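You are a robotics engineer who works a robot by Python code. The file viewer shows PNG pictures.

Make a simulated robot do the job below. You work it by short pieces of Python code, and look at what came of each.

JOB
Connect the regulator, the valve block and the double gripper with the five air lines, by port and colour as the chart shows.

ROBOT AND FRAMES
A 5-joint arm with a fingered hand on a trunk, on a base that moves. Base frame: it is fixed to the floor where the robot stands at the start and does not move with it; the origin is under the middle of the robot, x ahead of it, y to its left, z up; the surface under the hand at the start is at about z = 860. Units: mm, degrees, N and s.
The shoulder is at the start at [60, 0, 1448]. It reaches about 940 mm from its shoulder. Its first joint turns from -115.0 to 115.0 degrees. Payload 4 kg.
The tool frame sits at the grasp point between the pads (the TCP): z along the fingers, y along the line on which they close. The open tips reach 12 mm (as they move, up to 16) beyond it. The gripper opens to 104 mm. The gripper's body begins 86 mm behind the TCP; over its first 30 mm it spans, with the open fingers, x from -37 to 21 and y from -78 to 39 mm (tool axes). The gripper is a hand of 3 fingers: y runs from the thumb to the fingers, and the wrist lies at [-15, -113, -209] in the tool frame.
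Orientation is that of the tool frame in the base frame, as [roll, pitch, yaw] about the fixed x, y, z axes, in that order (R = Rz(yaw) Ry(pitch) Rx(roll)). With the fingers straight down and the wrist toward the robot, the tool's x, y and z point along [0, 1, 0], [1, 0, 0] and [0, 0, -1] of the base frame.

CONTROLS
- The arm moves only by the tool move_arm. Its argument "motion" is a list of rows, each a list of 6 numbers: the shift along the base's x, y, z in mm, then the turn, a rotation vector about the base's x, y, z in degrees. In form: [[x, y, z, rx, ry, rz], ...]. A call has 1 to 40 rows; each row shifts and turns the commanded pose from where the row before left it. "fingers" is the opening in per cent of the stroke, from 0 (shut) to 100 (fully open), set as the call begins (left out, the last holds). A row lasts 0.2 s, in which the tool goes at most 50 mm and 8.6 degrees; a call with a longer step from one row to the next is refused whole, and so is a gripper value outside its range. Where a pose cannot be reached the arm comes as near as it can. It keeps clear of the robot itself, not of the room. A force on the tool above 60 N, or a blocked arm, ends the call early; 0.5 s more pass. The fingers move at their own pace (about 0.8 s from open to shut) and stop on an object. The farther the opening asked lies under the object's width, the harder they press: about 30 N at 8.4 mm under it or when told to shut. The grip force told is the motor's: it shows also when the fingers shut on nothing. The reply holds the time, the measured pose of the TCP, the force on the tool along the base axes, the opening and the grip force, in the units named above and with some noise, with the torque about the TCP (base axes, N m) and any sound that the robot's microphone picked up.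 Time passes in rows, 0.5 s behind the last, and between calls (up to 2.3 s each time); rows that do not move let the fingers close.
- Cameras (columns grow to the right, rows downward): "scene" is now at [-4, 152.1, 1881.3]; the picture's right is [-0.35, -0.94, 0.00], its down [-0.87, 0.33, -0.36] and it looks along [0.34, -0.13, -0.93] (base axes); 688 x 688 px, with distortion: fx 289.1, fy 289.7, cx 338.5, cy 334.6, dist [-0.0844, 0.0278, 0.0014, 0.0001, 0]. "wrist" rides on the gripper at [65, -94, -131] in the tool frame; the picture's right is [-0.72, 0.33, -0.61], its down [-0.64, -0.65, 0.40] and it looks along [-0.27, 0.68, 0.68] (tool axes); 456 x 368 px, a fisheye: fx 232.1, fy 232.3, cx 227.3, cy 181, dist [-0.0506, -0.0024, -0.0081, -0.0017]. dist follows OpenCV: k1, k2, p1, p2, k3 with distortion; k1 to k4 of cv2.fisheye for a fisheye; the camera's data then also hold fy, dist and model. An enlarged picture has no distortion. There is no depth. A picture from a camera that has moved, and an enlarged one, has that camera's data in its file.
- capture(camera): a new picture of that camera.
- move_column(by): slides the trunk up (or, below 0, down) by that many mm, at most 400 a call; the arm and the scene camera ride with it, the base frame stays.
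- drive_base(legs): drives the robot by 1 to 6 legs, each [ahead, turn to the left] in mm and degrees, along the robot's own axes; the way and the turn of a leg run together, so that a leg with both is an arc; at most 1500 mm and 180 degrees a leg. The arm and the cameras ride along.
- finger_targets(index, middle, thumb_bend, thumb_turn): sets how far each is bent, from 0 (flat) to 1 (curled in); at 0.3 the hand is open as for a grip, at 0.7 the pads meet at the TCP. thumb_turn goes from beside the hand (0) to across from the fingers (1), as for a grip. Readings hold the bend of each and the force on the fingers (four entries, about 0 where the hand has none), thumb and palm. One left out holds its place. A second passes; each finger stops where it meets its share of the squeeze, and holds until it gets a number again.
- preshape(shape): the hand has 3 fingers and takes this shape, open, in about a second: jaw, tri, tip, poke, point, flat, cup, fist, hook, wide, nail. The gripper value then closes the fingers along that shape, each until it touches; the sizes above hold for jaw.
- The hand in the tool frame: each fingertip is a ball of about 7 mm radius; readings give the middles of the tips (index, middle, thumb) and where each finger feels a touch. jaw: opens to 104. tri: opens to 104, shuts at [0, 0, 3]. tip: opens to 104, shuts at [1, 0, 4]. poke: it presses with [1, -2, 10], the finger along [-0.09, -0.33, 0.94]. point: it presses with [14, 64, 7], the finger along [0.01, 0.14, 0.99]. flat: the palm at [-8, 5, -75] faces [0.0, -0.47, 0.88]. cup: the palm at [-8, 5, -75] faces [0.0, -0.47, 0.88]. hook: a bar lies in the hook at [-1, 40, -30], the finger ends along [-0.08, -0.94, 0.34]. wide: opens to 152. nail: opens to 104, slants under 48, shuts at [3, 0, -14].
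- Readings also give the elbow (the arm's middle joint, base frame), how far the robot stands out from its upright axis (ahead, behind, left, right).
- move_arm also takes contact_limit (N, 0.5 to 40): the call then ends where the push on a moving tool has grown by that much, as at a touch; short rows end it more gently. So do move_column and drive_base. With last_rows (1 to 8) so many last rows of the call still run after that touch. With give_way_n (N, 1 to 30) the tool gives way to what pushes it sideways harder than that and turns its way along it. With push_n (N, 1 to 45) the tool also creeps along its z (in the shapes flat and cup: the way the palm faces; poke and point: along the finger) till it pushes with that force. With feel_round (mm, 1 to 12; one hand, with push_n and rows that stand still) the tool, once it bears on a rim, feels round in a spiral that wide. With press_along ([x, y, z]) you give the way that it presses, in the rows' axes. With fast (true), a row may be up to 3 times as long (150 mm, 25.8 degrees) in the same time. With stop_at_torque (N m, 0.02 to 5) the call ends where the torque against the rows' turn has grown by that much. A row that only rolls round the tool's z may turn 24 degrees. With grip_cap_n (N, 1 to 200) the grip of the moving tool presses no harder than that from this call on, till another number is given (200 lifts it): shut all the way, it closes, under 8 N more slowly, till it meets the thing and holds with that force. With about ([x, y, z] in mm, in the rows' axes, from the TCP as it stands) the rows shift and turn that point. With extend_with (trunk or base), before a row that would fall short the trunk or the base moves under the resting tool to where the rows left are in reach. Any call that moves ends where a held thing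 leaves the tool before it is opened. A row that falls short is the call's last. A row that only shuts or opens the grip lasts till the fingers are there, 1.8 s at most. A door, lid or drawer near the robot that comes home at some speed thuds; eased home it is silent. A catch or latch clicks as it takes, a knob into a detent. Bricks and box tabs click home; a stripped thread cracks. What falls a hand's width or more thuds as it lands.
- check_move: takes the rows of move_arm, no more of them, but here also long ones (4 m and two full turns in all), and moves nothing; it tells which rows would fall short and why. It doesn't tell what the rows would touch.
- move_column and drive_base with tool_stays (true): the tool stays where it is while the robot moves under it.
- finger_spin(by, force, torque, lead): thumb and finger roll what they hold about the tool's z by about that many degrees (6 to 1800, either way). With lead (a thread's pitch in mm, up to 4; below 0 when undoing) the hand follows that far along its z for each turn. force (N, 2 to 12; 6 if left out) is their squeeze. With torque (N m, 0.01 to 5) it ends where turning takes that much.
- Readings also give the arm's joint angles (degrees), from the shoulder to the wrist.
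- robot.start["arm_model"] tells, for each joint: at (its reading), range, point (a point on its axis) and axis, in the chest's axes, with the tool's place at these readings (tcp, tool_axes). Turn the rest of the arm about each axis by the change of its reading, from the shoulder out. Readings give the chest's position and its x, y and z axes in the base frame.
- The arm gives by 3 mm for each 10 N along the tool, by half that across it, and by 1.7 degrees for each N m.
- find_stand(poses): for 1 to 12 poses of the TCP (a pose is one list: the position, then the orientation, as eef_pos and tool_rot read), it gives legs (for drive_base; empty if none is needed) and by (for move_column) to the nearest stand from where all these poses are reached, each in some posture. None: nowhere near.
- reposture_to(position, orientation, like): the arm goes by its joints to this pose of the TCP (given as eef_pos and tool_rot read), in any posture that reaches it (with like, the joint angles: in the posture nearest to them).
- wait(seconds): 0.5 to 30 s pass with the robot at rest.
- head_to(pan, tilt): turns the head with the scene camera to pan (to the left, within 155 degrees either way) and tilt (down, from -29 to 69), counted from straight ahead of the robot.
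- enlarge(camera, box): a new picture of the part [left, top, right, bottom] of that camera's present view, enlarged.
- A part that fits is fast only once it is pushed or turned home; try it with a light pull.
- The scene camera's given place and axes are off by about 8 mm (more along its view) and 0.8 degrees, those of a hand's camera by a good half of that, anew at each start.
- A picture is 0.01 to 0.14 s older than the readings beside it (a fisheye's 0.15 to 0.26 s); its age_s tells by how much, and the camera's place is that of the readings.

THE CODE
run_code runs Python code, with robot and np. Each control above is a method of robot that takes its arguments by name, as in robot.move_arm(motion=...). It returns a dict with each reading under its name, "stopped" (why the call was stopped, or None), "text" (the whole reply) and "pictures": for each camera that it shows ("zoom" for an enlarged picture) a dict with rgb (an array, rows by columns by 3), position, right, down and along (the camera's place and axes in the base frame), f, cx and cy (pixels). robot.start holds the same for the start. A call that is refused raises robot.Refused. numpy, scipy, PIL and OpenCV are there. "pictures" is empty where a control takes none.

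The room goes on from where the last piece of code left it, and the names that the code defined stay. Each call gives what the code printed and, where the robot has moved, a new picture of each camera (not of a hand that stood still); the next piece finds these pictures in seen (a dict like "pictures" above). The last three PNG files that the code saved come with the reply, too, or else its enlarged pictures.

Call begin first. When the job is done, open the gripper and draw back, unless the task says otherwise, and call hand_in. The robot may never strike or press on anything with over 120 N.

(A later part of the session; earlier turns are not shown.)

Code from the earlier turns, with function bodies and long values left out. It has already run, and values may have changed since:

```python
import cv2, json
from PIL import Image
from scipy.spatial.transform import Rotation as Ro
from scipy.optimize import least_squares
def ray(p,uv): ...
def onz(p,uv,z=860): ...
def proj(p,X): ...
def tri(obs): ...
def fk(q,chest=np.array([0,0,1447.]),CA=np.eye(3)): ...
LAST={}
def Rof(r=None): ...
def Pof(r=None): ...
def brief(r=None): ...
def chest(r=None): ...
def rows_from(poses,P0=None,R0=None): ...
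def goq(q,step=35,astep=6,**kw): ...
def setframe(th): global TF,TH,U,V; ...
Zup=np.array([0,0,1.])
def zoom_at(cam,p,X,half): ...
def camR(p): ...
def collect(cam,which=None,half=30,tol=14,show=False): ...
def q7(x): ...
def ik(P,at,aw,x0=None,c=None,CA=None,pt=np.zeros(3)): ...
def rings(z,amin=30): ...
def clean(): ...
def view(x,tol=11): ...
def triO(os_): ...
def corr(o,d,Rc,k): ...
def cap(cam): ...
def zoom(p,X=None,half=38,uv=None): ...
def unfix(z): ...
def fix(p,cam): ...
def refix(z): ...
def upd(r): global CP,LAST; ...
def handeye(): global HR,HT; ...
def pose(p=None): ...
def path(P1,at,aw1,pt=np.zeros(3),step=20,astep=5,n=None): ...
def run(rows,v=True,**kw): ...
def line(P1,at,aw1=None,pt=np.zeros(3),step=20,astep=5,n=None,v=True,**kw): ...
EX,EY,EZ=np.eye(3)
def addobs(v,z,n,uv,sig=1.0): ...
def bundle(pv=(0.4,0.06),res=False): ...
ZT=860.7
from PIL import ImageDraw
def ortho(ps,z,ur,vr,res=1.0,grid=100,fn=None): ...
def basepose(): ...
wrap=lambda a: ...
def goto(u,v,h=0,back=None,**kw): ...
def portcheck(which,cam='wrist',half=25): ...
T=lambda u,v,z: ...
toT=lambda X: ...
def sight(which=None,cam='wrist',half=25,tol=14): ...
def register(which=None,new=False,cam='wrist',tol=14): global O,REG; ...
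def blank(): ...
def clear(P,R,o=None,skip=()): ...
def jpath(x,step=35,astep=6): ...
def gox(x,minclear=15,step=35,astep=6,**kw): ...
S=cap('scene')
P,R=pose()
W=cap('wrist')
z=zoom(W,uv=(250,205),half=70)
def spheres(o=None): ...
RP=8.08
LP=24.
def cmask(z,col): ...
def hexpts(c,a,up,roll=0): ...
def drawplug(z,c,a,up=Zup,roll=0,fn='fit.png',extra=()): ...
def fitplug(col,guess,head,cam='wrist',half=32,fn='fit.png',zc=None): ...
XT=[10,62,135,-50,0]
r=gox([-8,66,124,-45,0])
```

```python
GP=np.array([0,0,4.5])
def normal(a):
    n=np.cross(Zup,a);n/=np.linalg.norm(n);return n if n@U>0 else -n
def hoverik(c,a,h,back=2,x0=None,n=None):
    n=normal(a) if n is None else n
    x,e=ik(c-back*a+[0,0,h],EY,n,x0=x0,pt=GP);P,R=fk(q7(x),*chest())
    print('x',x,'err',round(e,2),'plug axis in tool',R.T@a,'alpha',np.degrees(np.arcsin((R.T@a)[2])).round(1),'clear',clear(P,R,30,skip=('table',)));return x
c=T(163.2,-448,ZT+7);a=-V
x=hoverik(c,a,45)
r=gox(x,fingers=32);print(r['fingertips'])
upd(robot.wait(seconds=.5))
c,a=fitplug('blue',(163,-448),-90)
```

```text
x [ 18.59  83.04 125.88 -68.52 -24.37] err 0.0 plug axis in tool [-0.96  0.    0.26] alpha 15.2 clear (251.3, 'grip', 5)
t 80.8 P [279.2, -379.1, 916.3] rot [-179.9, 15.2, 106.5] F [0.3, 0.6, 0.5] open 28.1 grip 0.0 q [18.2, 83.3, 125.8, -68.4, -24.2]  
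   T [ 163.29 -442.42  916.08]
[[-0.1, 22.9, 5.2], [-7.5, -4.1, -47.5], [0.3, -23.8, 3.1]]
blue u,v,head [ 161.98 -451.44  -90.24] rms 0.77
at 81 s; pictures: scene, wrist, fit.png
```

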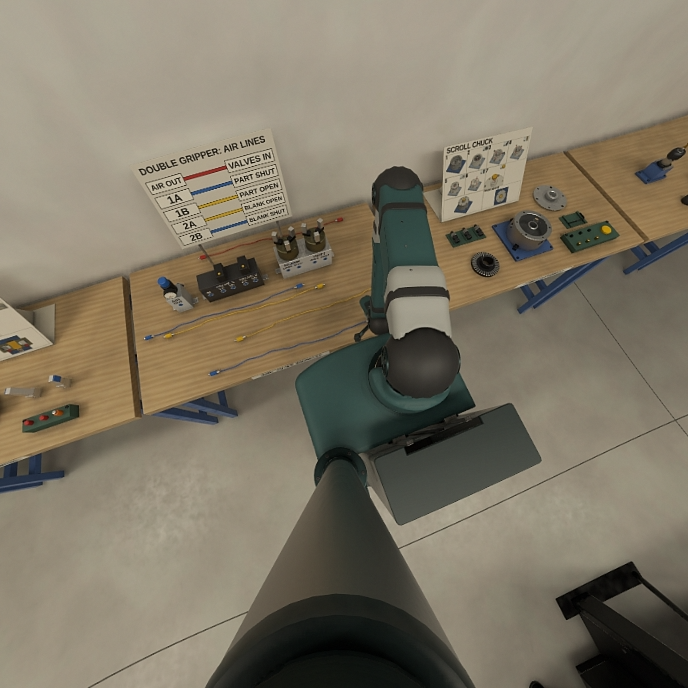

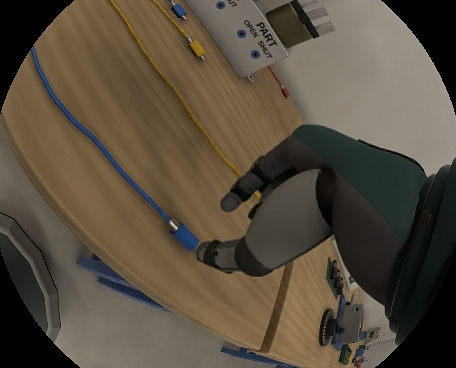

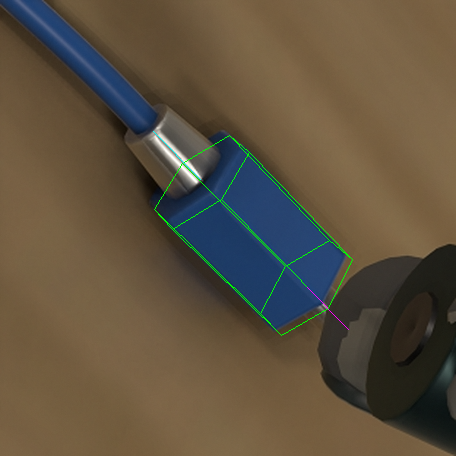

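```python
def fitplug(col,guess,head,cam='wrist',half=32,fn='fit.png',zc=None):
    zc=zc or ZT+7;p=cap(cam);c=T(guess[0],guess[1],zc);z=zoom(p,c,half=half)
    m=cmask(z,col).astype(np.uint8);sc_=z['f']/((c-z['position'])@z['along']);k=max(3,int(sc_*7))|1
    mo=cv2.morphologyEx(m,cv2.MORPH_OPEN,cv2.getStructuringElement(cv2.MORPH_ELLIPSE,(k,k)))
    nl,lab,st,ce=cv2.connectedComponentsWithStats(mo);uv=proj(z,c)
    i=min([i for i in range(1,nl) if st[i,4]>sc_**2*80],key=lambda i:np.linalg.norm(ce[i]-uv))
    m2=m&cv2.dilate((lab==i).astype(np.uint8),cv2.getStructuringElement(cv2.MORPH_ELLIPSE,(k//2*1|1,k//2*1|1)))
    pts=np.argwhere(m2)[:,::-1].astype(float);an=np.radians(np.arange(0,360,10));D=np.stack([np.cos(an),np.sin(an)])
    sup=(pts@D).max(0)+0.3;c0=toT(onz(z,ce[i],zc))
    def mk(x): return T(x[0],x[1],zc),np.cos(np.radians(x[2]))*U+np.sin(np.radians(x[2]))*V
    def f(x,w=1): return w*((proj(z,hexpts(*mk(x),Zup))@D).max(0)-sup)/sc_
    s=min((least_squares(f,[c0[0],c0[1],head+dh],loss='soft_l1',f_scale=.4) for dh in(-30,0,30)),key=lambda s:s.cost)
    c,a=mk(s.x);w=np.ones(len(an));e=(z['position']-c)@a/np.linalg.norm(z['position']-c)
    if e<-0.15:
        rd=proj(z,c-15*a)-proj(z,c);rd/=np.linalg.norm(rd);w[rd@D>np.cos(np.radians(55))]=0.05
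    s=least_squares(f,s.x,args=(w,),loss='soft_l1',f_scale=.4)
    c,a=mk(s.x);drawplug(z,c,a,fn=fn);print(col,'u,v,head',s.x,'rms',np.sqrt((s.fun**2).mean()).round(2));return c,a
c,a=fitplug('blue',(163,-448),-90)
n=Ro.from_rotvec([0,0,np.radians(3)]).apply(normal(a))
g=c-2*a
r=line(g+[0,0,14],EY,n,pt=GP,step=12)
P,R=pose();print('err',(P+R@GP-g)@TF)
r=line(g+[0,0,-4],EY,n,pt=GP,step=1.5,contact_limit=1.5)
P,R=pose();print('err',(P+R@GP-g)@TF,R.T@a,r['finger forces'],r['fingertips'])
W=cap('wrist');z=zoom(W,c,half=45);drawplug(z,c,a,fn='fit2.png')
```

```text
blue u,v,head [ 161.95 -450.06  -91.22] rms 0.36
t 82.3 P [279.3, -383.2, 886.4] rot [-179.7, 16.7, 108.0] F [0.7, 0.4, -0.2] open 28.1 grip 0.1 q [18.7, 88.3, 120.7, -68.9, -26.7]  
   T [ 162.46 -446.42  886.05]
err [ 0.49  0.36 14.04]
t 85.2 P [281.2, -385.1, 873.4] rot [179.8, 16.9, 107.8] F [0.2, 0.2, 0.7] open 33.6 grip 0.0 q [19.0, 90.7, 118.1, -69.2, -26.9] STOP: stopped in row 12: the force on the tool changed by as much as was asked; the commanded pose now lies on the row's line, as far along as the tool got
   T [ 162.51 -447.5   872.56] stopped in row 12: the force on the tool changed by as much as was asked; the commanded pose now lies on the row's line, as far along as the tool got
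err [ 0.56 -0.76  0.56] [-0.96 -0.05  0.29] [0.0, 0.0, 0.1, 0.0, 0.0, 0.0] [[-0.1, 22.6, 4.3], [-7.5, -4.1, -47.5], [0.3, -23.8, 3.1]]
at 85 s; pictures: scene, wrist, fit.png, fit2.png
```

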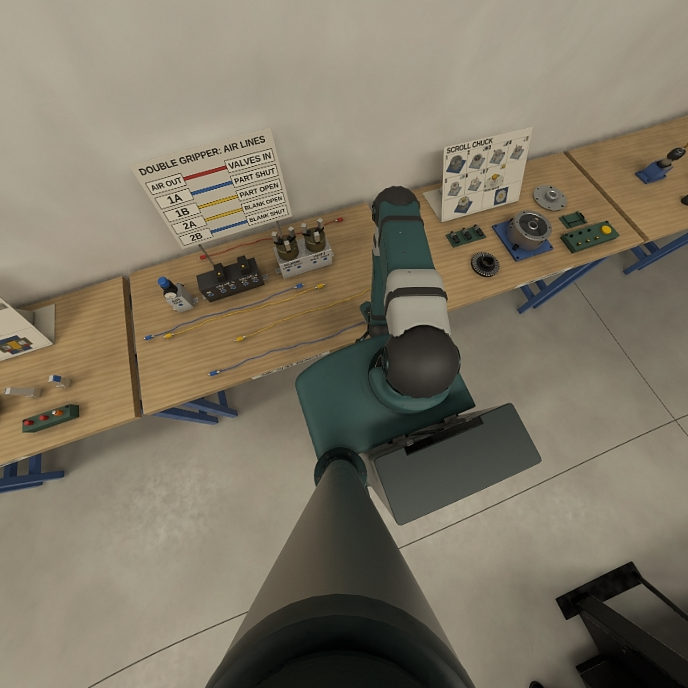

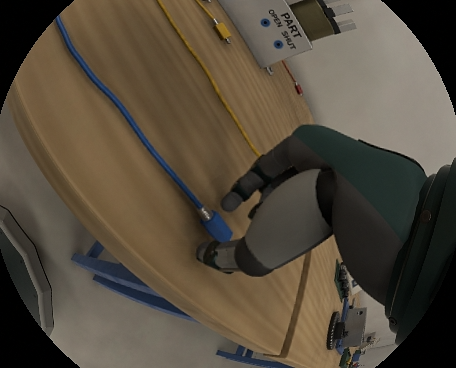

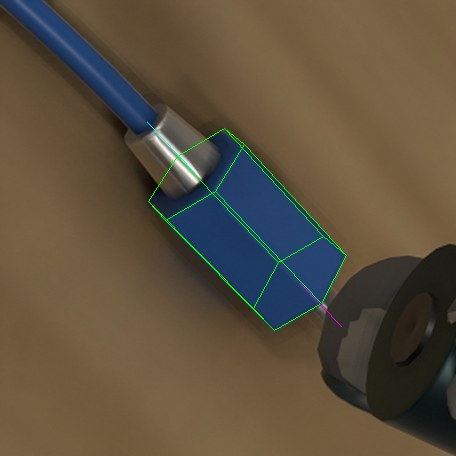

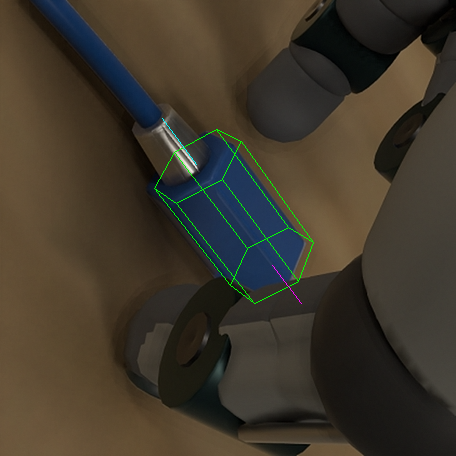

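```python
r=run([[0,0,0.6,0,0,0]])
print(r['fingertips'])
r=run([[0]*6]*6,fingers=0,grip_cap_n=30);print(r['text'])
W=cap('wrist');z=zoom(W,c,half=45);drawplug(z,c,a,fn='fit.png')
P,R=pose()
r=line(P+[0,0,25],EY,step=6);print(r['finger forces'],r['fingertips'],r.get('touch'))
W=cap('wrist');z=zoom(W,c+[0,0,25],half=45);drawplug(z,c+[0,0,25],a,fn='fit2.png')
```

```text
t 85.6 P [280.6, -384.3, 873.6] rot [179.8, 16.9, 107.8] F [0.6, -0.2, -0.1] open 33.4 grip 0.0 q [19.0, 90.6, 118.3, -69.2, -26.9]  
   T [ 162.78 -447.53  874.67]
[[-0.1, 23.7, 3.7], [-7.5, -4.1, -47.5], [0.0, -24.8, 2.7]]
t 87.8 P [280.5, -384.3, 874.0] rot [179.8, 16.9, 107.8] F [-0.4, 0.3, 1.0] open 7.2 grip 4.9 q [19.0, 90.5, 118.4, -69.3, -26.9]  
   T [ 162.73 -447.49  875.1 ] touch: [[1.0, 8.4, 7.1], -, [0.4, -7.0, 7.6]]
clock: 87.8
eef_pos: [280.5, -384.3, 874.0]
tool_rot: [179.8, 16.9, 107.8]
contact_force: [-0.4, 0.3, 1.0]
mean force: [-0.19, -0.09, 0.55]
ft_torque: [0.01, -0.03, -0.01]
opening: 7.2
gripper_force: 4.9
shape: tip
bend: [0.65, 0.95, 0.67, 1.0]
finger forces: [4.9, 0.0, 0.0, 0.1, 5.1, 0.1]
fingertips: [[-0.4, 12.2, 3.8], [-8.4, -3.9, -49.6], [0.0, -11.2, 2.4]]
touch: [[1.0, 8.4, 7.1], -, [0.4, -7.0, 7.6]]
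joint angles: [19.0, 90.5, 0.0, 118.4, 0.0, -69.3, -26.9]
elbow: [295.4, -382.9, 1409.6]
joints allow a turn about the tool's z of: [0.0, 0.0]
trunk travel left (down, up): [-961.0, 29.0]
robot x, y, heading: [-98.8, -379.5, 15.6]
stands out: [460.0, 286.0, 326.0, 326.0]
chest position: [-100.7, -379.3, 1447.3]
chest axes: [[0.9633, 0.2683, 0.0], [-0.2683, 0.9633, -0.0001], [-0.0001, 0.0, 1.0]]
head pan, tilt: [-20.5, 68.8]
t 89.1 P [280.5, -383.2, 898.6] rot [179.8, 16.9, 107.8] F [-0.1, 1.1, 0.2] open 7.0 grip 4.8 q [18.9, 86.6, 122.7, -69.7, -26.8]  
   T [ 161.58 -447.34  898.92] touch: [[1.0, 8.9, 7.8], -, [2.0, -6.3, 5.7]]
[4.6, 0.1, 0.1, 0.0, 4.5, 0.0] [[-0.4, 12.2, 3.8], [-8.4, -3.9, -49.6], [0.0, -11.2, 2.4]] [[1.0, 8.9, 7.8], None, [2.0, -6.3, 5.7]]
at 89 s; pictures: scene, wrist, fit.png, fit2.png
```

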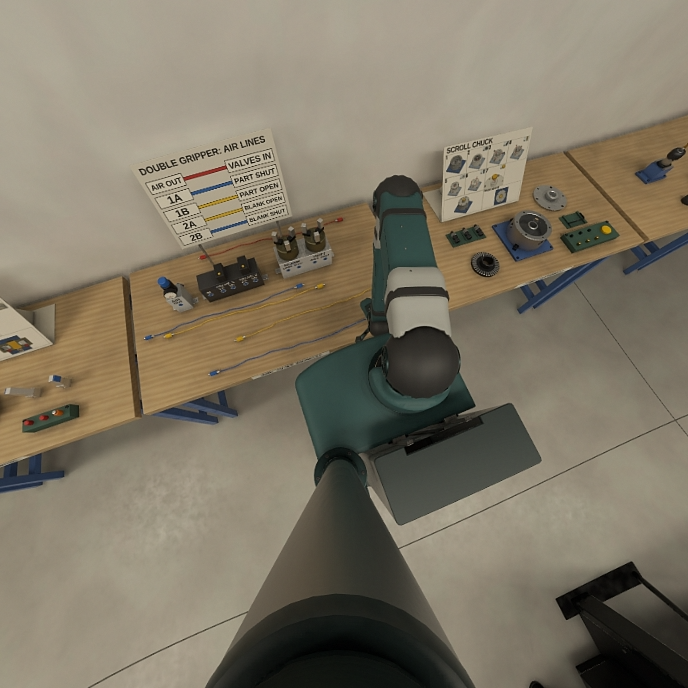

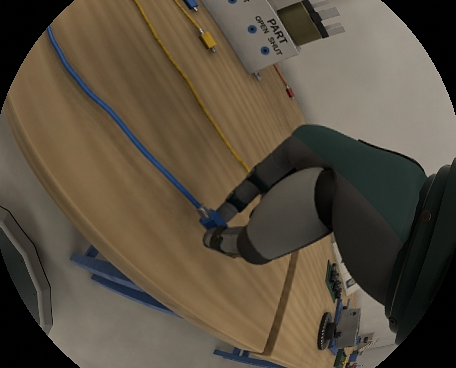

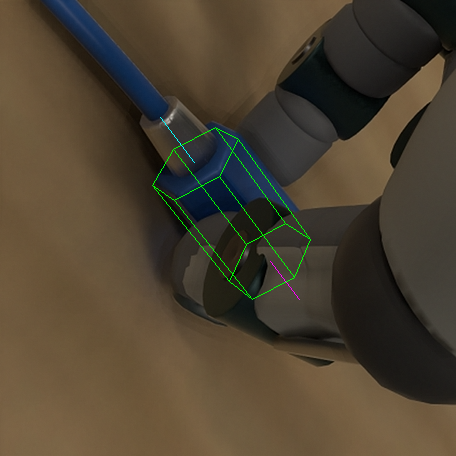

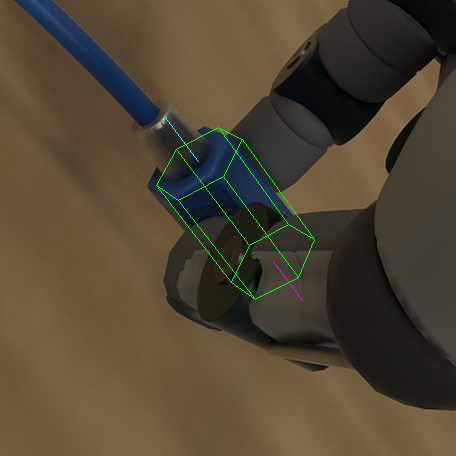

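```python
def fing(r=None):
    r=r or LAST;print('   ff',r['finger forces'],'tips',r['fingertips'],'touch',r.get('touch'),'bend',r['bend'])
r=line(g+[0,0,2],EY,n,pt=GP,step=6);fing()
r=run([[0]*6]*4,fingers=24);fing()
c,a=fitplug('blue',(162,-450),-90)
r=run([[0]*6]*8,push_n=3,press_along=[0,0,-1]);fing()
W=cap('wrist');z=zoom(W,c,half=45);drawplug(z,c,a,fn='fit2.png')
```

```text
t 90.7 P [280.1, -385.2, 874.0] rot [179.9, 17.2, 108.1] F [-0.4, 0.0, 0.6] open 7.0 grip 4.7 q [18.9, 90.6, 118.5, -69.4, -27.2]  
   T [ 163.13 -447.1   873.75] touch: [[0.3, 7.9, 6.9], -, [0.9, -7.2, 5.9]]
   ff [5.2, 0.1, 0.0, 0.1, 5.0, 0.0] tips [[-0.4, 12.2, 3.8], [-8.4, -3.9, -49.6], [0.0, -11.2, 2.4]] touch [[0.3, 7.9, 6.9], None, [0.9, -7.2, 5.9]] bend [0.65, 0.95, 0.67, 1.0]
t 92.2 P [280.1, -385.1, 874.0] rot [179.9, 17.2, 108.1] F [0.2, -0.3, -0.5] open 23.9 grip 0.1 q [18.8, 90.6, 118.5, -69.4, -27.2]  
   T [ 163.18 -447.11  873.79]
   ff [0.1, 0.0, 0.0, 0.0, 0.0, 0.1] tips [[-0.7, 20.2, 4.6], [-9.2, -4.1, -48.0], [-0.3, -21.6, 3.5]] touch None bend [0.59, 0.93, 0.6, 1.0]
blue u,v,head [ 163.06 -447.37  -83.41] rms 1.02
t 94.3 P [279.8, -383.9, 872.0] rot [180.0, 17.2, 108.2] F [-1.2, -0.4, 2.9] open 23.9 grip 0.0 q [18.9, 90.8, 118.1, -69.2, -27.2]  
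   T [ 163.15 -446.86  872.61] touch: [-, -, [4.3, -21.8, 12.0]]
   ff [0.0, 0.0, 0.0, 0.0, 2.6, 0.0] tips [[0.0, 17.4, 3.2], [-9.5, -3.5, -48.6], [0.3, -18.6, 3.1]] touch [None, None, [4.3, -21.8, 12.0]] bend [0.62, 0.93, 0.61, 1.0]
at 94 s; pictures: scene, wrist, fit.png, fit2.png
```

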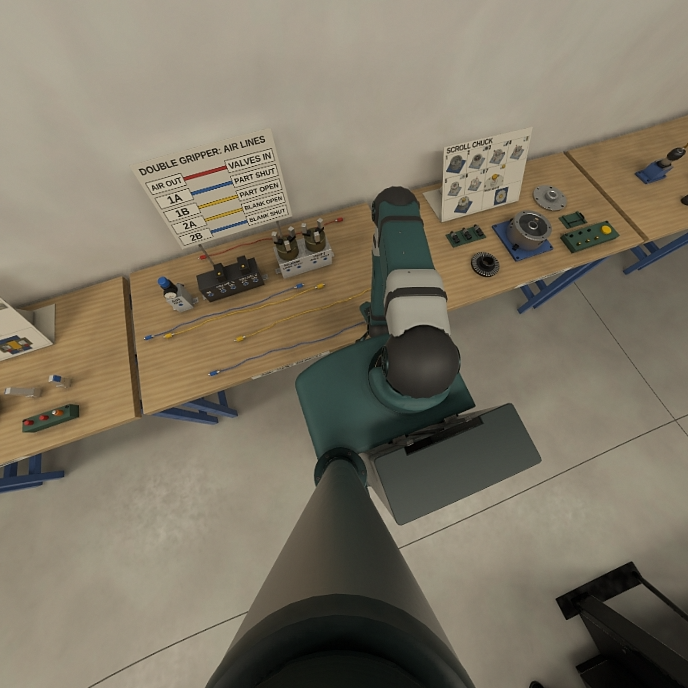

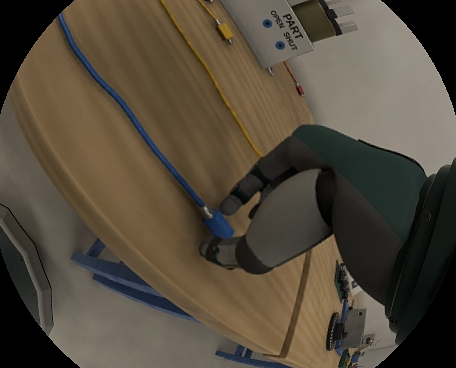

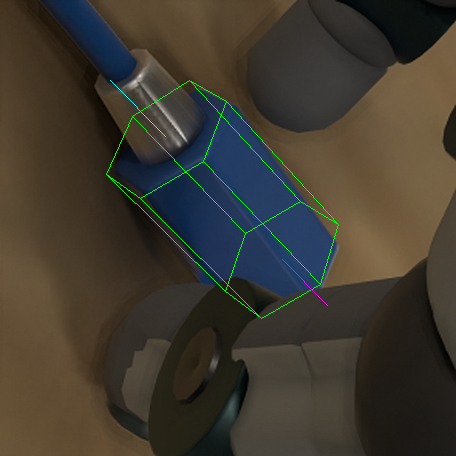

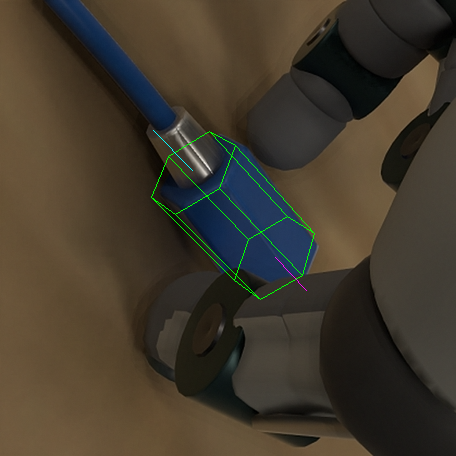

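```python
P,R=pose();n2=n*np.cos(np.radians(4))-Zup*np.sin(np.radians(4))
r=line(P+R@GP+[0,0,1],EY,n2,pt=GP,n=2)
r=run([[0]*6]*8,push_n=3,press_along=[0,0,-1]);fing()
r=run([[0]*6]*8,fingers=0,push_n=3,press_along=[0,0,-1],grip_cap_n=30);fing()
W=cap('wrist');z=zoom(W,c,half=45);drawplug(z,c,a,fn='fit.png')
P,R=pose()
r=line(P+[0,0,25],EY,step=6);fing()
W=cap('wrist');z=zoom(W,c+[0,0,25],half=45);drawplug(z,c+[0,0,25],a,fn='fit2.png')
```

```text
t 95.2 P [281.1, -384.0, 872.5] rot [-175.8, 15.4, 109.3] F [-0.8, 0.0, 5.5] open 23.9 grip 0.1 q [18.8, 88.1, 118.2, -62.2, -27.1]  
   T [ 163.4  -447.37  873.05] touch: [[2.9, 21.8, 12.8], -, -]
t 97.0 P [280.0, -384.7, 873.5] rot [-175.7, 15.5, 109.3] F [0.0, 0.3, 4.6] open 21.4 grip 0.1 q [18.9, 88.0, 118.3, -62.2, -27.1]  
   T [ 162.74 -447.17  874.86] touch: [[3.6, 21.6, 13.0], -, -]
   ff [4.1, 0.0, 0.0, 0.1, 0.0, 0.0] tips [[0.2, 20.0, 4.8], [-8.5, -3.7, -46.7], [-0.3, -20.9, 2.8]] touch [[3.6, 21.6, 13.0], None, None] bend [0.59, 0.93, 0.61, 1.0]
t 99.2 P [280.4, -385.2, 874.3] rot [-175.6, 15.5, 109.2] F [0.7, -0.8, 3.1] open 11.1 grip 4.6 q [19.0, 88.1, 118.2, -62.0, -27.2]  
   T [ 162.68 -447.47  872.76] touch: [[1.6, 8.2, 6.8], -, [0.7, -8.2, 4.5]]
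   ff [4.8, 0.0, 0.0, 0.0, 4.5, 0.0] tips [[0.9, 10.4, 3.9], [-8.6, -3.1, -49.5], [0.1, -14.1, 2.8]] touch [[1.6, 8.2, 6.8], None, [0.7, -8.2, 4.5]] bend [0.67, 0.95, 0.65, 1.0]
t 100.5 P [278.7, -385.3, 886.6] rot [-175.6, 15.4, 109.2] F [0.1, 1.1, 0.3] open 0.0 grip 16.9 q [18.9, 86.0, 120.6, -62.3, -27.2] STOP: stopped in row 5: the held thing left the tool; the commanded pose is now the measured one
   T [ 162.92 -445.76  887.34] stopped in row 5: the held thing left the tool; the commanded pose is now the measured one
   ff [0.0, 0.1, 0.0, 0.0, 0.0, 0.1] tips [[1.7, 4.7, 3.0], [-9.2, -3.6, -47.5], [-0.1, -8.0, 2.4]] touch None bend [0.69, 0.93, 0.7, 1.0]
at 100 s; pictures: scene, wrist, fit.png, fit2.png
```

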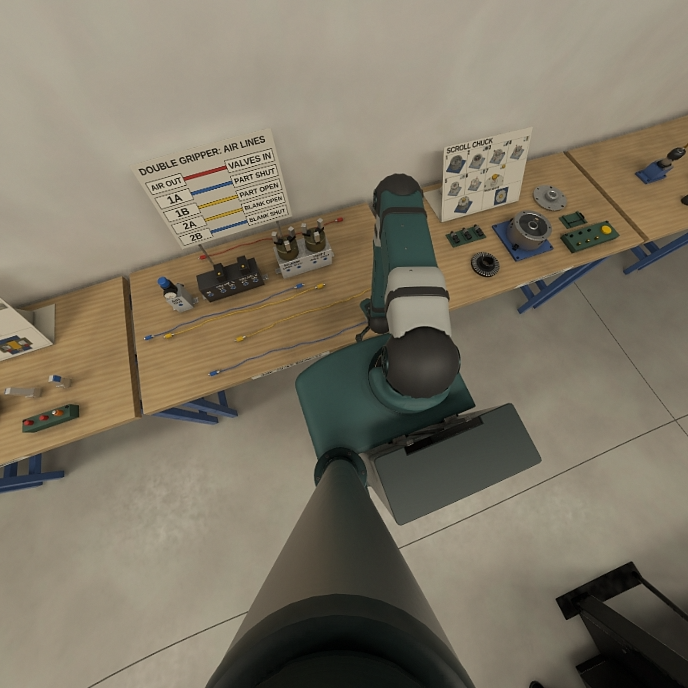

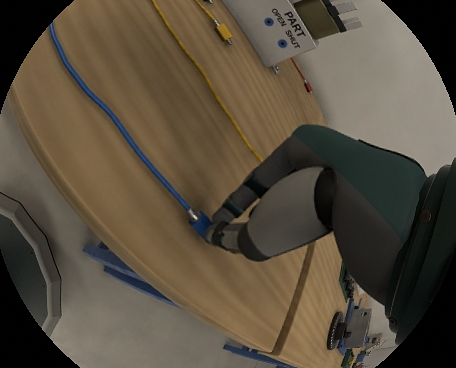

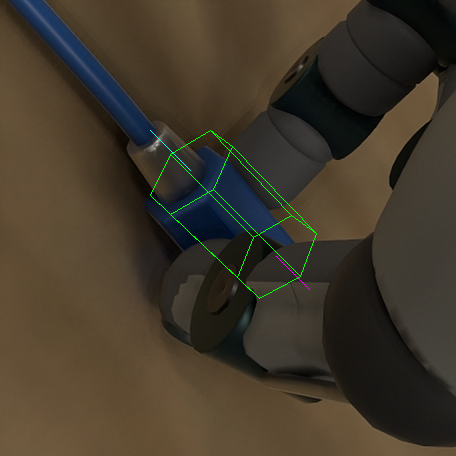

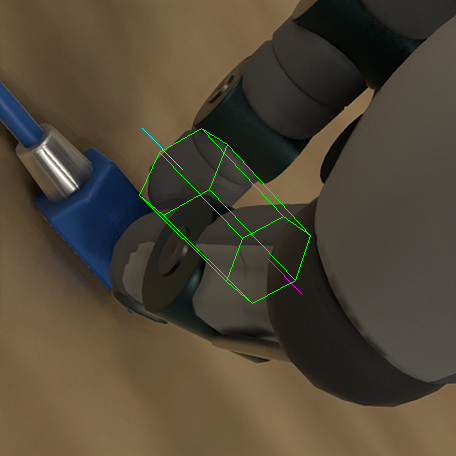

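```python
P,R=pose()
r=line(g+[0,0,50],EY,n,pt=GP,step=12)
r=upd(robot.preshape(shape='nail'));fing();print(r['opening'])
for f_ in (40,25,14):
    r=run([[0]*6]*4,fingers=f_);fing()
    W=cap('wrist');z=zoom(W,uv=(240,212),half=55);Image.fromarray(z['rgb']).save(f'n{f_}.png')
c,a=fitplug('blue',(162,-450),-90,fn=None)
```

```text
t 101.6 P [278.0, -386.9, 921.5] rot [-179.8, 17.3, 108.0] F [-0.2, 0.8, -0.9] open 0.0 grip 29.8 q [19.2, 82.6, 127.0, -69.7, -27.5]  
   T [ 160.41 -449.12  922.86]
   ff [0.0, 0.0, 0.0, 0.0, 0.1, 0.0] tips [[0.1, 55.3, 3.4], [-9.2, -4.2, -48.5], [-0.6, -53.9, 2.8]] touch None bend [0.33, 0.94, 0.33, 1.0]
94.5
t 104.7 P [278.2, -387.0, 921.3] rot [-179.8, 17.3, 108.0] F [-0.1, -0.1, 0.1] open 42.6 grip 0.1 q [19.2, 82.6, 126.9, -69.7, -27.5]  
   T [ 160.57 -449.31  922.58]
   ff [0.0, 0.1, 0.0, 0.1, 0.0, 0.0] tips [[1.8, 27.3, -13.2], [-9.4, -4.7, -47.6], [0.4, -28.4, -15.4]] touch None bend [0.64, 0.93, 0.42, 1.0]
t 106.5 P [278.2, -387.0, 921.3] rot [-179.8, 17.3, 108.0] F [0.4, 0.5, 0.6] open 25.5 grip 0.1 q [19.2, 82.6, 126.9, -69.7, -27.5]  
   T [ 160.57 -449.31  922.58]
   ff [0.1, 0.1, 0.0, 0.0, 0.0, 0.1] tips [[1.4, 20.0, -14.3], [-9.4, -4.7, -47.6], [1.6, -20.7, -15.4]] touch None bend [0.71, 0.93, 0.5, 1.0]
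t 108.1 P [278.2, -387.0, 921.3] rot [-179.8, 17.3, 108.0] F [0.1, -0.6, 0.8] open 14.1 grip 0.2 q [19.2, 82.6, 126.9, -69.7, -27.5]  
   T [ 160.57 -449.3   922.58]
   ff [0.0, 0.0, 0.1, 0.0, 0.1, 0.0] tips [[3.0, 14.6, -13.4], [-9.4, -4.7, -47.6], [2.4, -14.6, -15.4]] touch None bend [0.73, 0.93, 0.5, 1.0]
blue u,v,head [ 160.86 -449.48  -89.44] rms 0.36
at 108 s; pictures: scene, wrist, n40.png, n25.png, n14.png
```

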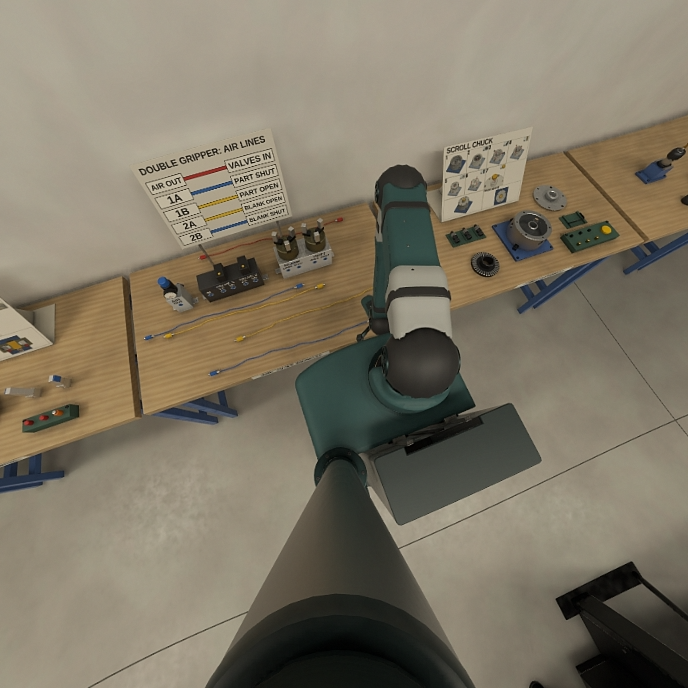

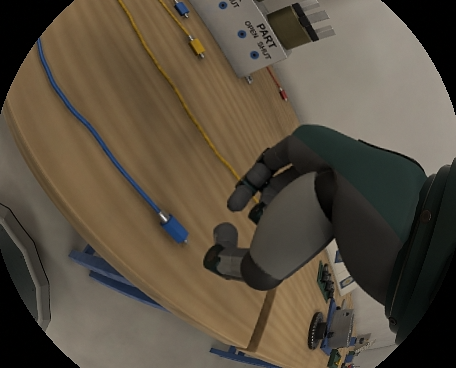

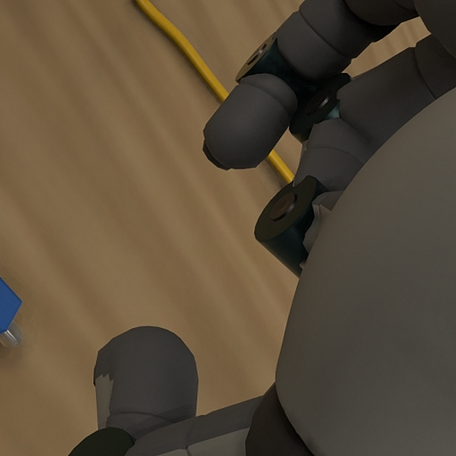

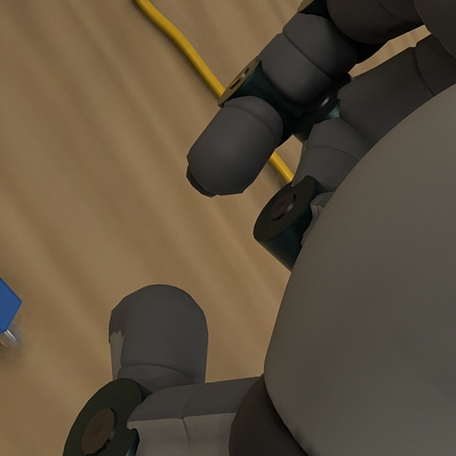

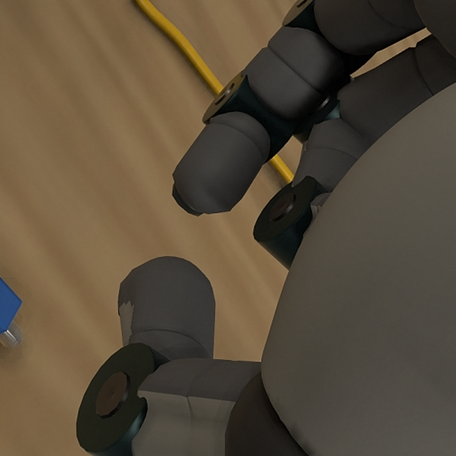

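```python
GN=np.array([2,0,-14.7])
r=run([[0]*6]*3,fingers=27,v=False)
n=normal(a);g=c-2*a
r=line(g+[0,0,12],EY,n,pt=GN,step=12)
P,R=pose();print('err',(P+R@GN-g)@TF)
r=line(g+[0,0,5],EY,n,pt=GN,step=4)
r=run([[0]*6]*8,push_n=3,press_along=[0,0,-1]);fing()
P,R=pose();print('err',(P+R@GN-g)@TF,R.T@a)
W=cap('wrist');z=zoom(W,c,half=45);drawplug(z,c,a,fn='fit.png')
r=run([[0]*6]*10,fingers=0,push_n=3,press_along=[0,0,-1],grip_cap_n=6);fing()
W=cap('wrist');z=zoom(W,c,half=45);drawplug(z,c,a,fn='fit2.png')
r=run([[0]*6]*4,fingers=0,grip_cap_n=20);fing()
W=cap('wrist');z=zoom(W,c,half=45);drawplug(z,c,a,fn='fit3.png')
```

```text
t 110.6 P [280.6, -390.8, 863.3] rot [-180.0, 16.8, 106.7] F [-0.5, -0.7, 0.2] open 27.8 grip 0.1 q [19.9, 92.0, 116.7, -68.8, -26.8]  
   T [ 160.36 -452.03  865.35]
err [-0.52  1.63 11.14]
t 111.4 P [280.9, -392.6, 858.3] rot [-179.9, 17.1, 106.8] F [0.9, 0.8, -0.5] open 27.8 grip 0.1 q [20.1, 92.8, 115.3, -68.3, -27.0]  
   T [ 162.27 -454.86  858.73]
t 113.2 P [281.7, -391.2, 853.7] rot [180.0, 17.1, 106.6] F [0.8, -0.4, 2.2] open 28.3 grip 0.1 q [20.1, 93.4, 114.8, -68.3, -26.9]  
   T [ 163.08 -454.17  855.28] touch: [[6.9, 16.9, -6.1], -, -]
   ff [2.5, 0.0, 0.0, 0.0, 0.2, 0.0] tips [[2.0, 21.3, -14.4], [-9.4, -4.7, -47.6], [2.6, -22.0, -15.4]] touch [[6.9, 16.9, -6.1], None, None] bend [0.71, 0.93, 0.5, 1.0]
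err [ 2.17 -0.49  1.06] [-0.96  0.    0.29]
t 116.5 P [281.2, -390.5, 857.0] rot [-179.9, 17.1, 106.8] F [-0.2, 1.1, 1.4] open 9.4 grip 2.8 q [20.0, 93.2, 114.9, -68.2, -26.9]  
   T [ 163.2  -455.15  855.66] touch: [[3.9, 4.9, -11.9], -, [2.7, -10.9, -12.5]]
   ff [6.3, 0.0, 0.0, 0.1, 7.0, 0.1] tips [[4.4, 9.0, -13.7], [-9.3, -2.7, -58.8], [2.5, -15.3, -14.0]] touch [[3.9, 4.9, -11.9], None, [2.7, -10.9, -12.5]] bend [0.75, 1.0, 0.5, 1.0]
t 117.6 P [280.8, -390.3, 857.3] rot [180.0, 16.9, 106.8] F [-0.8, -2.8, 3.3] open 7.4 grip 20.1 q [20.0, 93.2, 115.0, -68.3, -26.8]  
   T [ 163.09 -454.92  855.95] touch: [[2.8, 4.9, -10.9], -, [2.8, -9.4, -11.2]]
   ff [19.5, 0.1, 0.0, 0.0, 20.2, 0.0] tips [[4.4, 9.0, -13.7], [-9.3, -1.7, -58.1], [2.2, -15.4, -15.2]] touch [[2.8, 4.9, -10.9], None, [2.8, -9.4, -11.2]] bend [0.75, 1.0, 0.5, 1.0]
at 118 s; pictures: scene, wrist, fit.png, fit2.png, fit3.png
```

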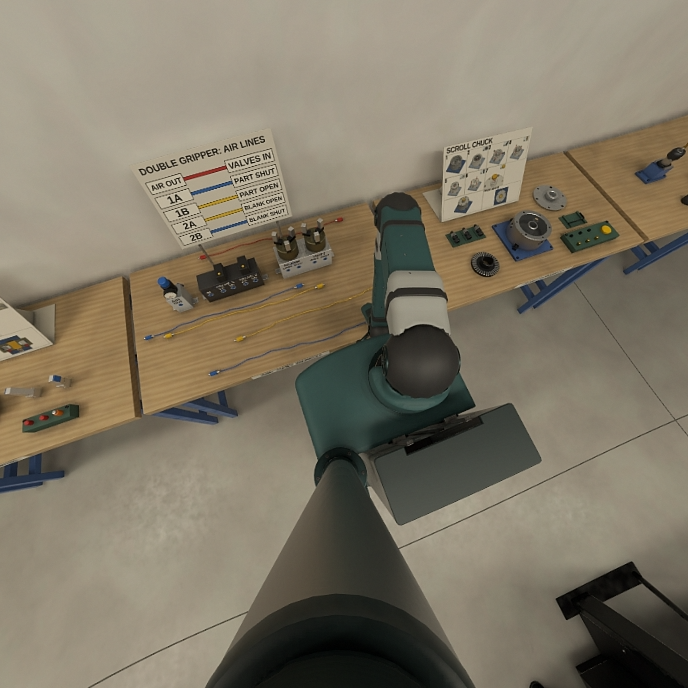

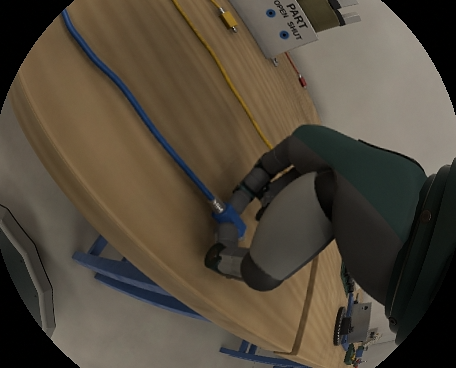

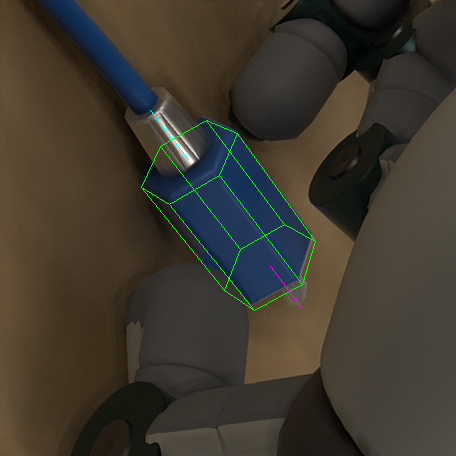

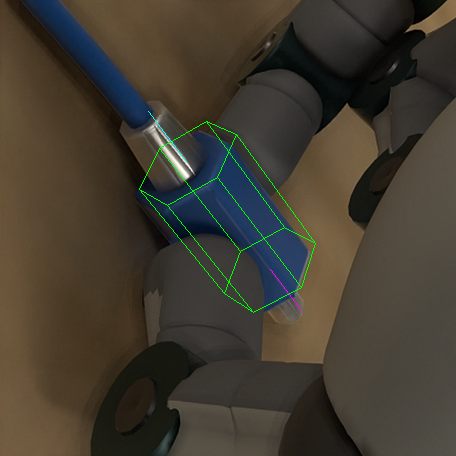

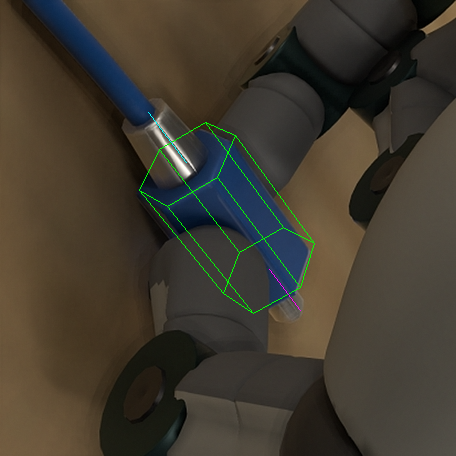

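```python
P,R=pose()
r=line(P+[0,0,24],EY,step=6);fing()
W=cap('wrist');z=zoom(W,uv=(228,218),half=38);Image.fromarray(z['rgb']).save('fit.png')
r=run([[0]*6]*4,fingers=0,grip_cap_n=30);fing()
r=line(P+[0,0,60],EY,step=8);fing()
W=cap('wrist');z=zoom(W,uv=(228,218),half=38);Image.fromarray(z['rgb']).save('fit2.png')
```

```text
t 118.9 P [282.6, -390.4, 879.7] rot [180.0, 17.0, 106.7] F [0.6, -0.1, -0.3] open 7.8 grip 8.8 q [20.0, 89.5, 119.1, -68.8, -26.9]  
   T [ 162.38 -453.65  879.74] touch: [[4.5, 5.0, -10.2], -, [2.5, -10.3, -11.2]]
   ff [9.7, 0.0, 0.0, 0.0, 10.0, 0.0] tips [[3.1, 9.3, -12.9], [-8.9, -2.3, -59.4], [3.0, -14.2, -14.8]] touch [[4.5, 5.0, -10.2], None, [2.5, -10.3, -11.2]] bend [0.74, 1.0, 0.5, 1.0]
t 120.0 P [282.4, -390.5, 879.4] rot [180.0, 17.0, 106.7] F [-0.8, 0.7, -0.2] open 5.5 grip 14.1 q [20.1, 89.5, 119.1, -68.8, -26.9]  
   T [ 162.07 -453.71  879.38] touch: [[9.6, 3.3, -8.4], -, [4.2, -9.7, -10.2]]
   ff [15.0, 0.0, 0.0, 0.0, 14.3, 0.0] tips [[12.0, 7.0, -14.0], [-8.5, -2.0, -58.0], [1.3, -13.8, -14.4]] touch [[9.6, 3.3, -8.4], None, [4.2, -9.7, -10.2]] bend [0.75, 1.0, 0.5, 1.0]
t 121.6 P [282.8, -392.6, 916.8] rot [179.7, 17.2, 106.4] F [-0.2, -0.1, -0.1] open 5.2 grip 13.5 q [20.3, 83.7, 125.4, -69.7, -27.1]  
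   T [ 162.66 -456.83  916.31] touch: [[8.1, 3.7, -9.4], -, [4.1, -8.5, -9.4]]
   ff [15.2, 0.0, 0.0, 0.0, 15.3, 0.0] tips [[7.7, 7.7, -13.0], [-8.5, -2.0, -58.0], [4.7, -14.7, -14.8]] touch [[8.1, 3.7, -9.4], None, [4.1, -8.5, -9.4]] bend [0.75, 1.0, 0.5, 1.0]
at 122 s; pictures: scene, wrist, fit.png, fit2.png
```

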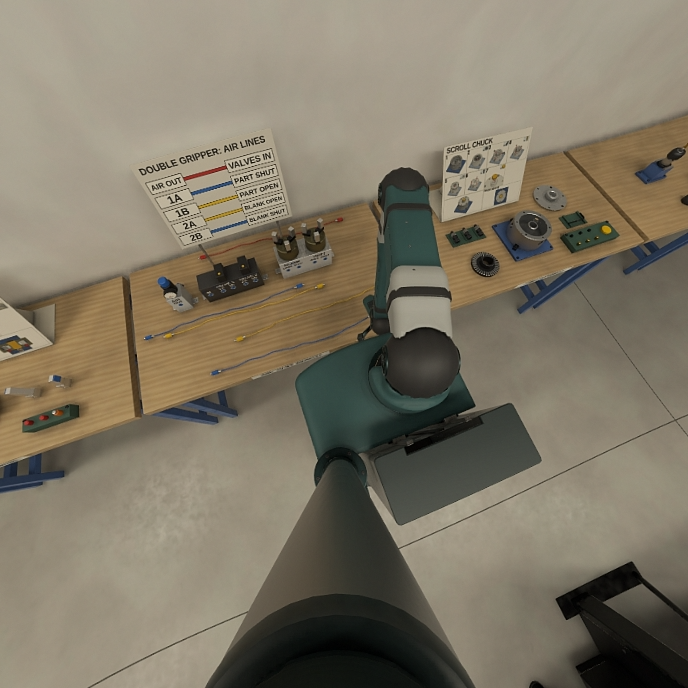

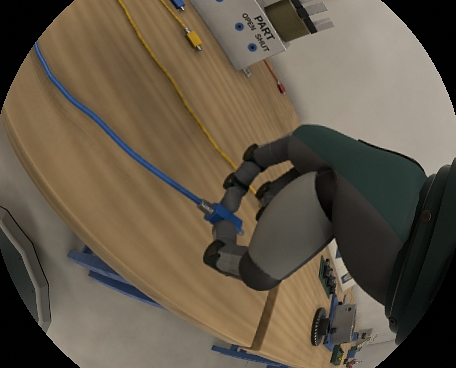

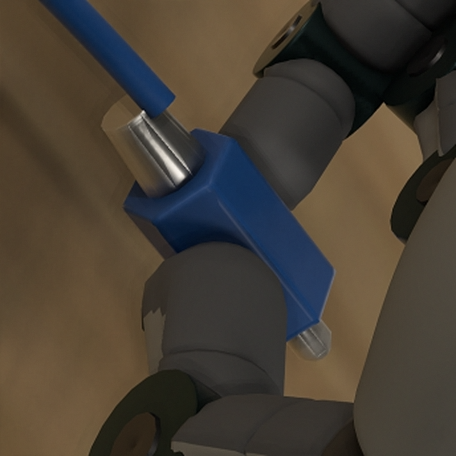

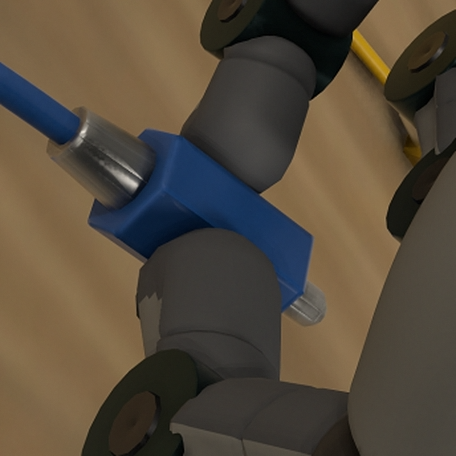

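```python
def snap(uv=(228,218),half=38):
    W=cap('wrist');return zoom(W,uv=uv,half=half)
def sheet(zs,fn='sheet.png',s=None):
    ims=[np.array(z) if isinstance(z,Image.Image) else z['rgb'] for z in zs]
    if s: ims=[cv2.resize(i,(s,s),interpolation=cv2.INTER_AREA) for i in ims]
    Image.fromarray(np.hstack(ims)).save(fn)
zs=[]
for i in range(3):
    upd(robot.wait(seconds=.7));fing();zs.append(snap())
sheet(zs,'fit.png',340)
zs=[]
r=run([[0]*6]*4,fingers=0,grip_cap_n=8);fing()
for i in range(3):
    upd(robot.wait(seconds=.7));fing();zs.append(snap())
sheet(zs,'fit2.png',340)
```

```text
ff [15.1, 0.1, 0.0, 0.0, 14.9, 0.1] tips [[7.7, 7.7, -13.0], [-8.5, -2.0, -58.0], [4.7, -14.2, -14.0]] touch [[9.3, 4.4, -8.3], None, [4.7, -9.5, -9.1]] bend [0.75, 1.0, 0.5, 1.0]
   ff [14.7, 0.1, 0.1, 0.0, 14.8, 0.0] tips [[7.8, 7.4, -14.2], [-8.5, -2.0, -58.0], [6.2, -15.3, -13.6]] touch [[7.7, 3.5, -10.6], None, [5.1, -10.0, -9.3]] bend [0.75, 1.0, 0.5, 1.0]
   ff [14.2, 0.1, 0.0, 0.0, 14.4, 0.1] tips [[6.6, 6.7, -14.0], [-8.5, -2.0, -58.0], [6.2, -15.3, -13.6]] touch [[7.5, 3.5, -10.0], None, [4.5, -9.5, -8.6]] bend [0.75, 1.0, 0.5, 1.0]
t 126.0 P [282.9, -392.5, 916.8] rot [179.5, 17.3, 106.4] F [-0.7, 0.1, -1.0] open 8.2 grip 3.5 q [20.3, 83.7, 125.4, -69.7, -27.1]  
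   T [ 162.85 -456.74  916.35] touch: [[3.1, 2.9, -10.9], -, [5.8, -11.3, -9.0]]
   ff [2.8, 0.1, 0.0, 0.0, 3.1, 0.0] tips [[3.9, 8.1, -14.0], [-8.9, -3.4, -56.3], [3.4, -15.8, -14.9]] touch [[3.1, 2.9, -10.9], None, [5.8, -11.3, -9.0]] bend [0.75, 0.99, 0.5, 1.0]
   ff [3.1, 0.1, 0.1, 0.1, 3.3, 0.0] tips [[3.9, 8.1, -14.0], [-9.2, -3.2, -54.9], [3.4, -15.8, -14.9]] touch [[1.8, 3.0, -10.3], None, [5.3, -10.9, -9.5]] bend [0.75, 0.98, 0.5, 1.0]
   ff [3.3, 0.0, 0.1, 0.0, 3.7, 0.1] tips [[3.4, 7.8, -13.2], [-9.2, -3.2, -54.9], [3.4, -16.1, -15.1]] touch [[2.2, 2.9, -9.7], None, [5.2, -10.9, -8.0]] bend [0.75, 0.98, 0.5, 1.0]
   ff [3.4, 0.0, 0.0, 0.1, 3.8, 0.1] tips [[3.4, 7.8, -13.2], [-9.2, -3.2, -54.9], [3.4, -16.1, -15.1]] touch [[2.2, 2.5, -10.1], None, [4.8, -11.4, -8.1]] bend [0.75, 0.98, 0.5, 1.0]
at 128 s; pictures: scene, wrist, fit.png, fit2.png
```

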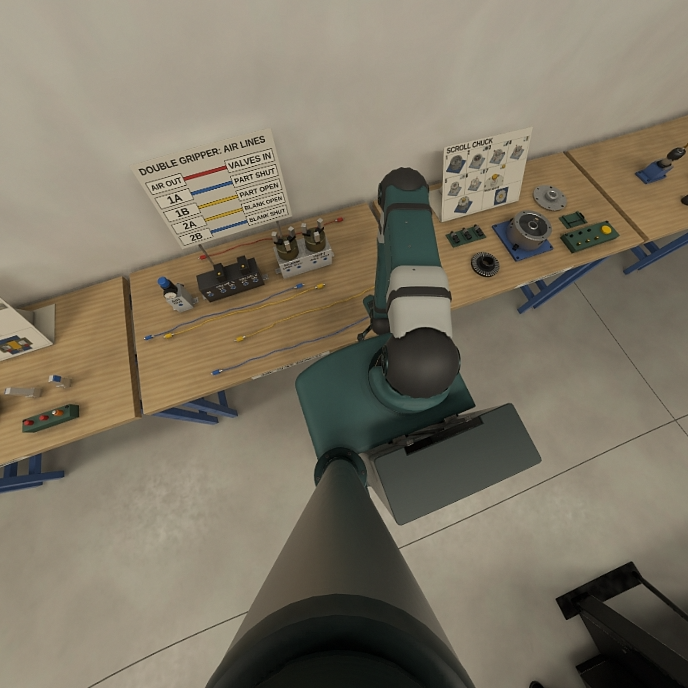

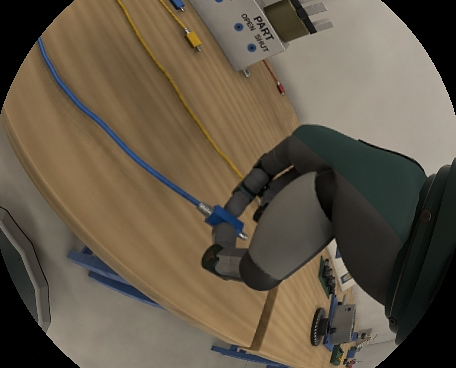

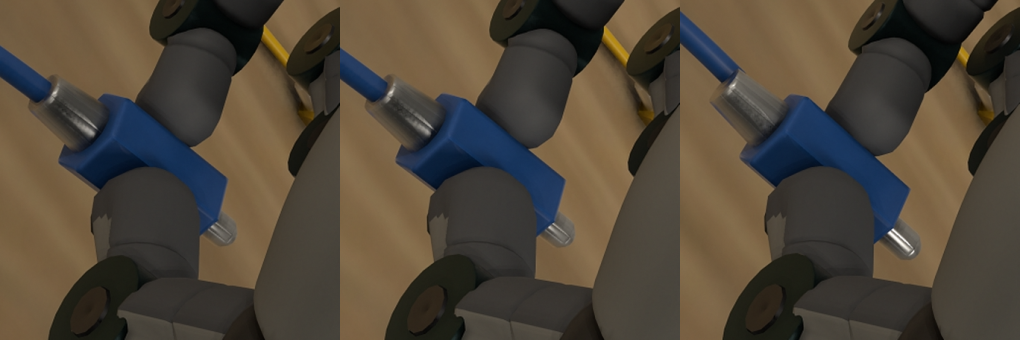

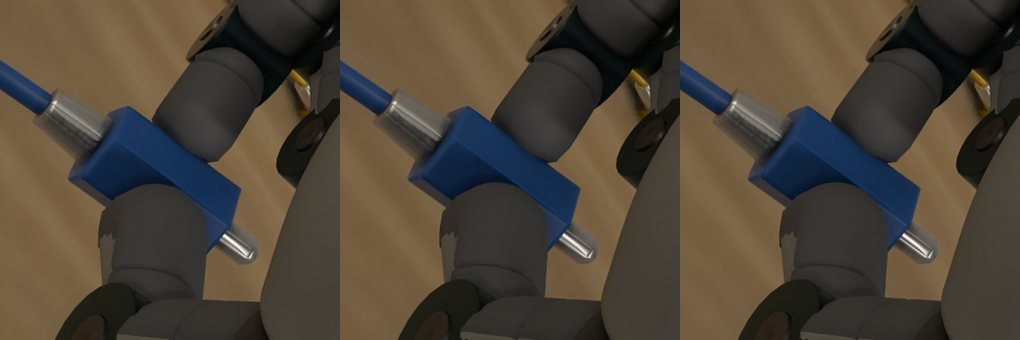

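```python
P,R=pose()
r=line(g+[0,0,12],EY,n,pt=GN,step=10)
r=line(g+[0,0,0],EY,n,pt=GN,step=2,contact_limit=1.5);fing()
r=run([[0]*6]*4,fingers=28)
r=line(g+[0,0,65],EY,n,pt=GN,step=12)
r=upd(robot.preshape(shape='jaw'))
r=run([[0]*6]*5,fingers=27);fing()
c,a=fitplug('blue',(162,-452),-90)
```

```text
t 129.8 P [279.7, -389.9, 865.3] rot [-180.0, 16.9, 106.8] F [0.0, -1.9, -0.3] open 7.7 grip 3.3 q [20.0, 91.8, 116.9, -68.9, -26.8]  
   T [ 160.04 -453.15  865.24] touch: [[1.2, 3.5, -10.3], -, [1.7, -10.5, -7.8]]
t 131.0 P [279.6, -390.2, 863.0] rot [-179.9, 16.9, 106.8] F [-0.2, -0.2, 0.0] open 7.3 grip 4.7 q [19.9, 92.2, 116.2, -68.6, -26.8] STOP: stopped in row 4: the force on the tool changed by as much as was asked; the commanded pose now lies on the row's line, as far along as the tool got
   T [ 162.03 -453.07  862.52] touch: [[1.5, 3.1, -10.0], -, [-0.2, -11.0, -7.7]] stopped in row 4: the force on the tool changed by as much as was asked; the commanded pose now lies on the row's line, as far along as the tool got
   ff [6.1, 0.0, 0.1, 0.0, 6.9, 0.1] tips [[3.4, 7.9, -13.3], [-9.2, -3.2, -54.9], [2.4, -16.0, -14.6]] touch [[1.5, 3.1, -10.0], None, [-0.2, -11.0, -7.7]] bend [0.75, 0.98, 0.5, 1.0]
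t 132.5 P [279.8, -390.3, 862.9] rot [-180.0, 16.9, 106.8] F [1.3, -1.4, 0.5] open 29.6 grip 0.1 q [20.0, 92.3, 116.2, -68.6, -26.8]  
   T [ 162.25 -453.18  862.38]
t 133.9 P [279.1, -390.2, 920.9] rot [-179.9, 17.0, 106.8] F [0.2, 1.1, 0.7] open 29.6 grip 0.0 q [20.1, 82.8, 126.5, -69.5, -26.9]  
   T [ 160.12 -453.35  921.46]
t 137.3 P [279.3, -390.3, 920.6] rot [-179.9, 17.0, 106.8] F [0.4, 0.5, 0.0] open 28.9 grip 0.0 q [20.1, 82.9, 126.5, -69.5, -26.9]  
   T [ 160.28 -453.53  921.19]
   ff [0.0, 0.1, 0.1, 0.0, 0.1, 0.0] tips [[5.9, 20.4, 3.9], [-10.2, 20.7, 4.3], [0.7, -22.0, 3.7]] touch None bend [0.59, 0.59, 0.58, 1.0]
blue u,v,head [ 157.55 -448.6   -87.15] rms 0.35
at 137 s; pictures: scene, wrist, fit.png
```

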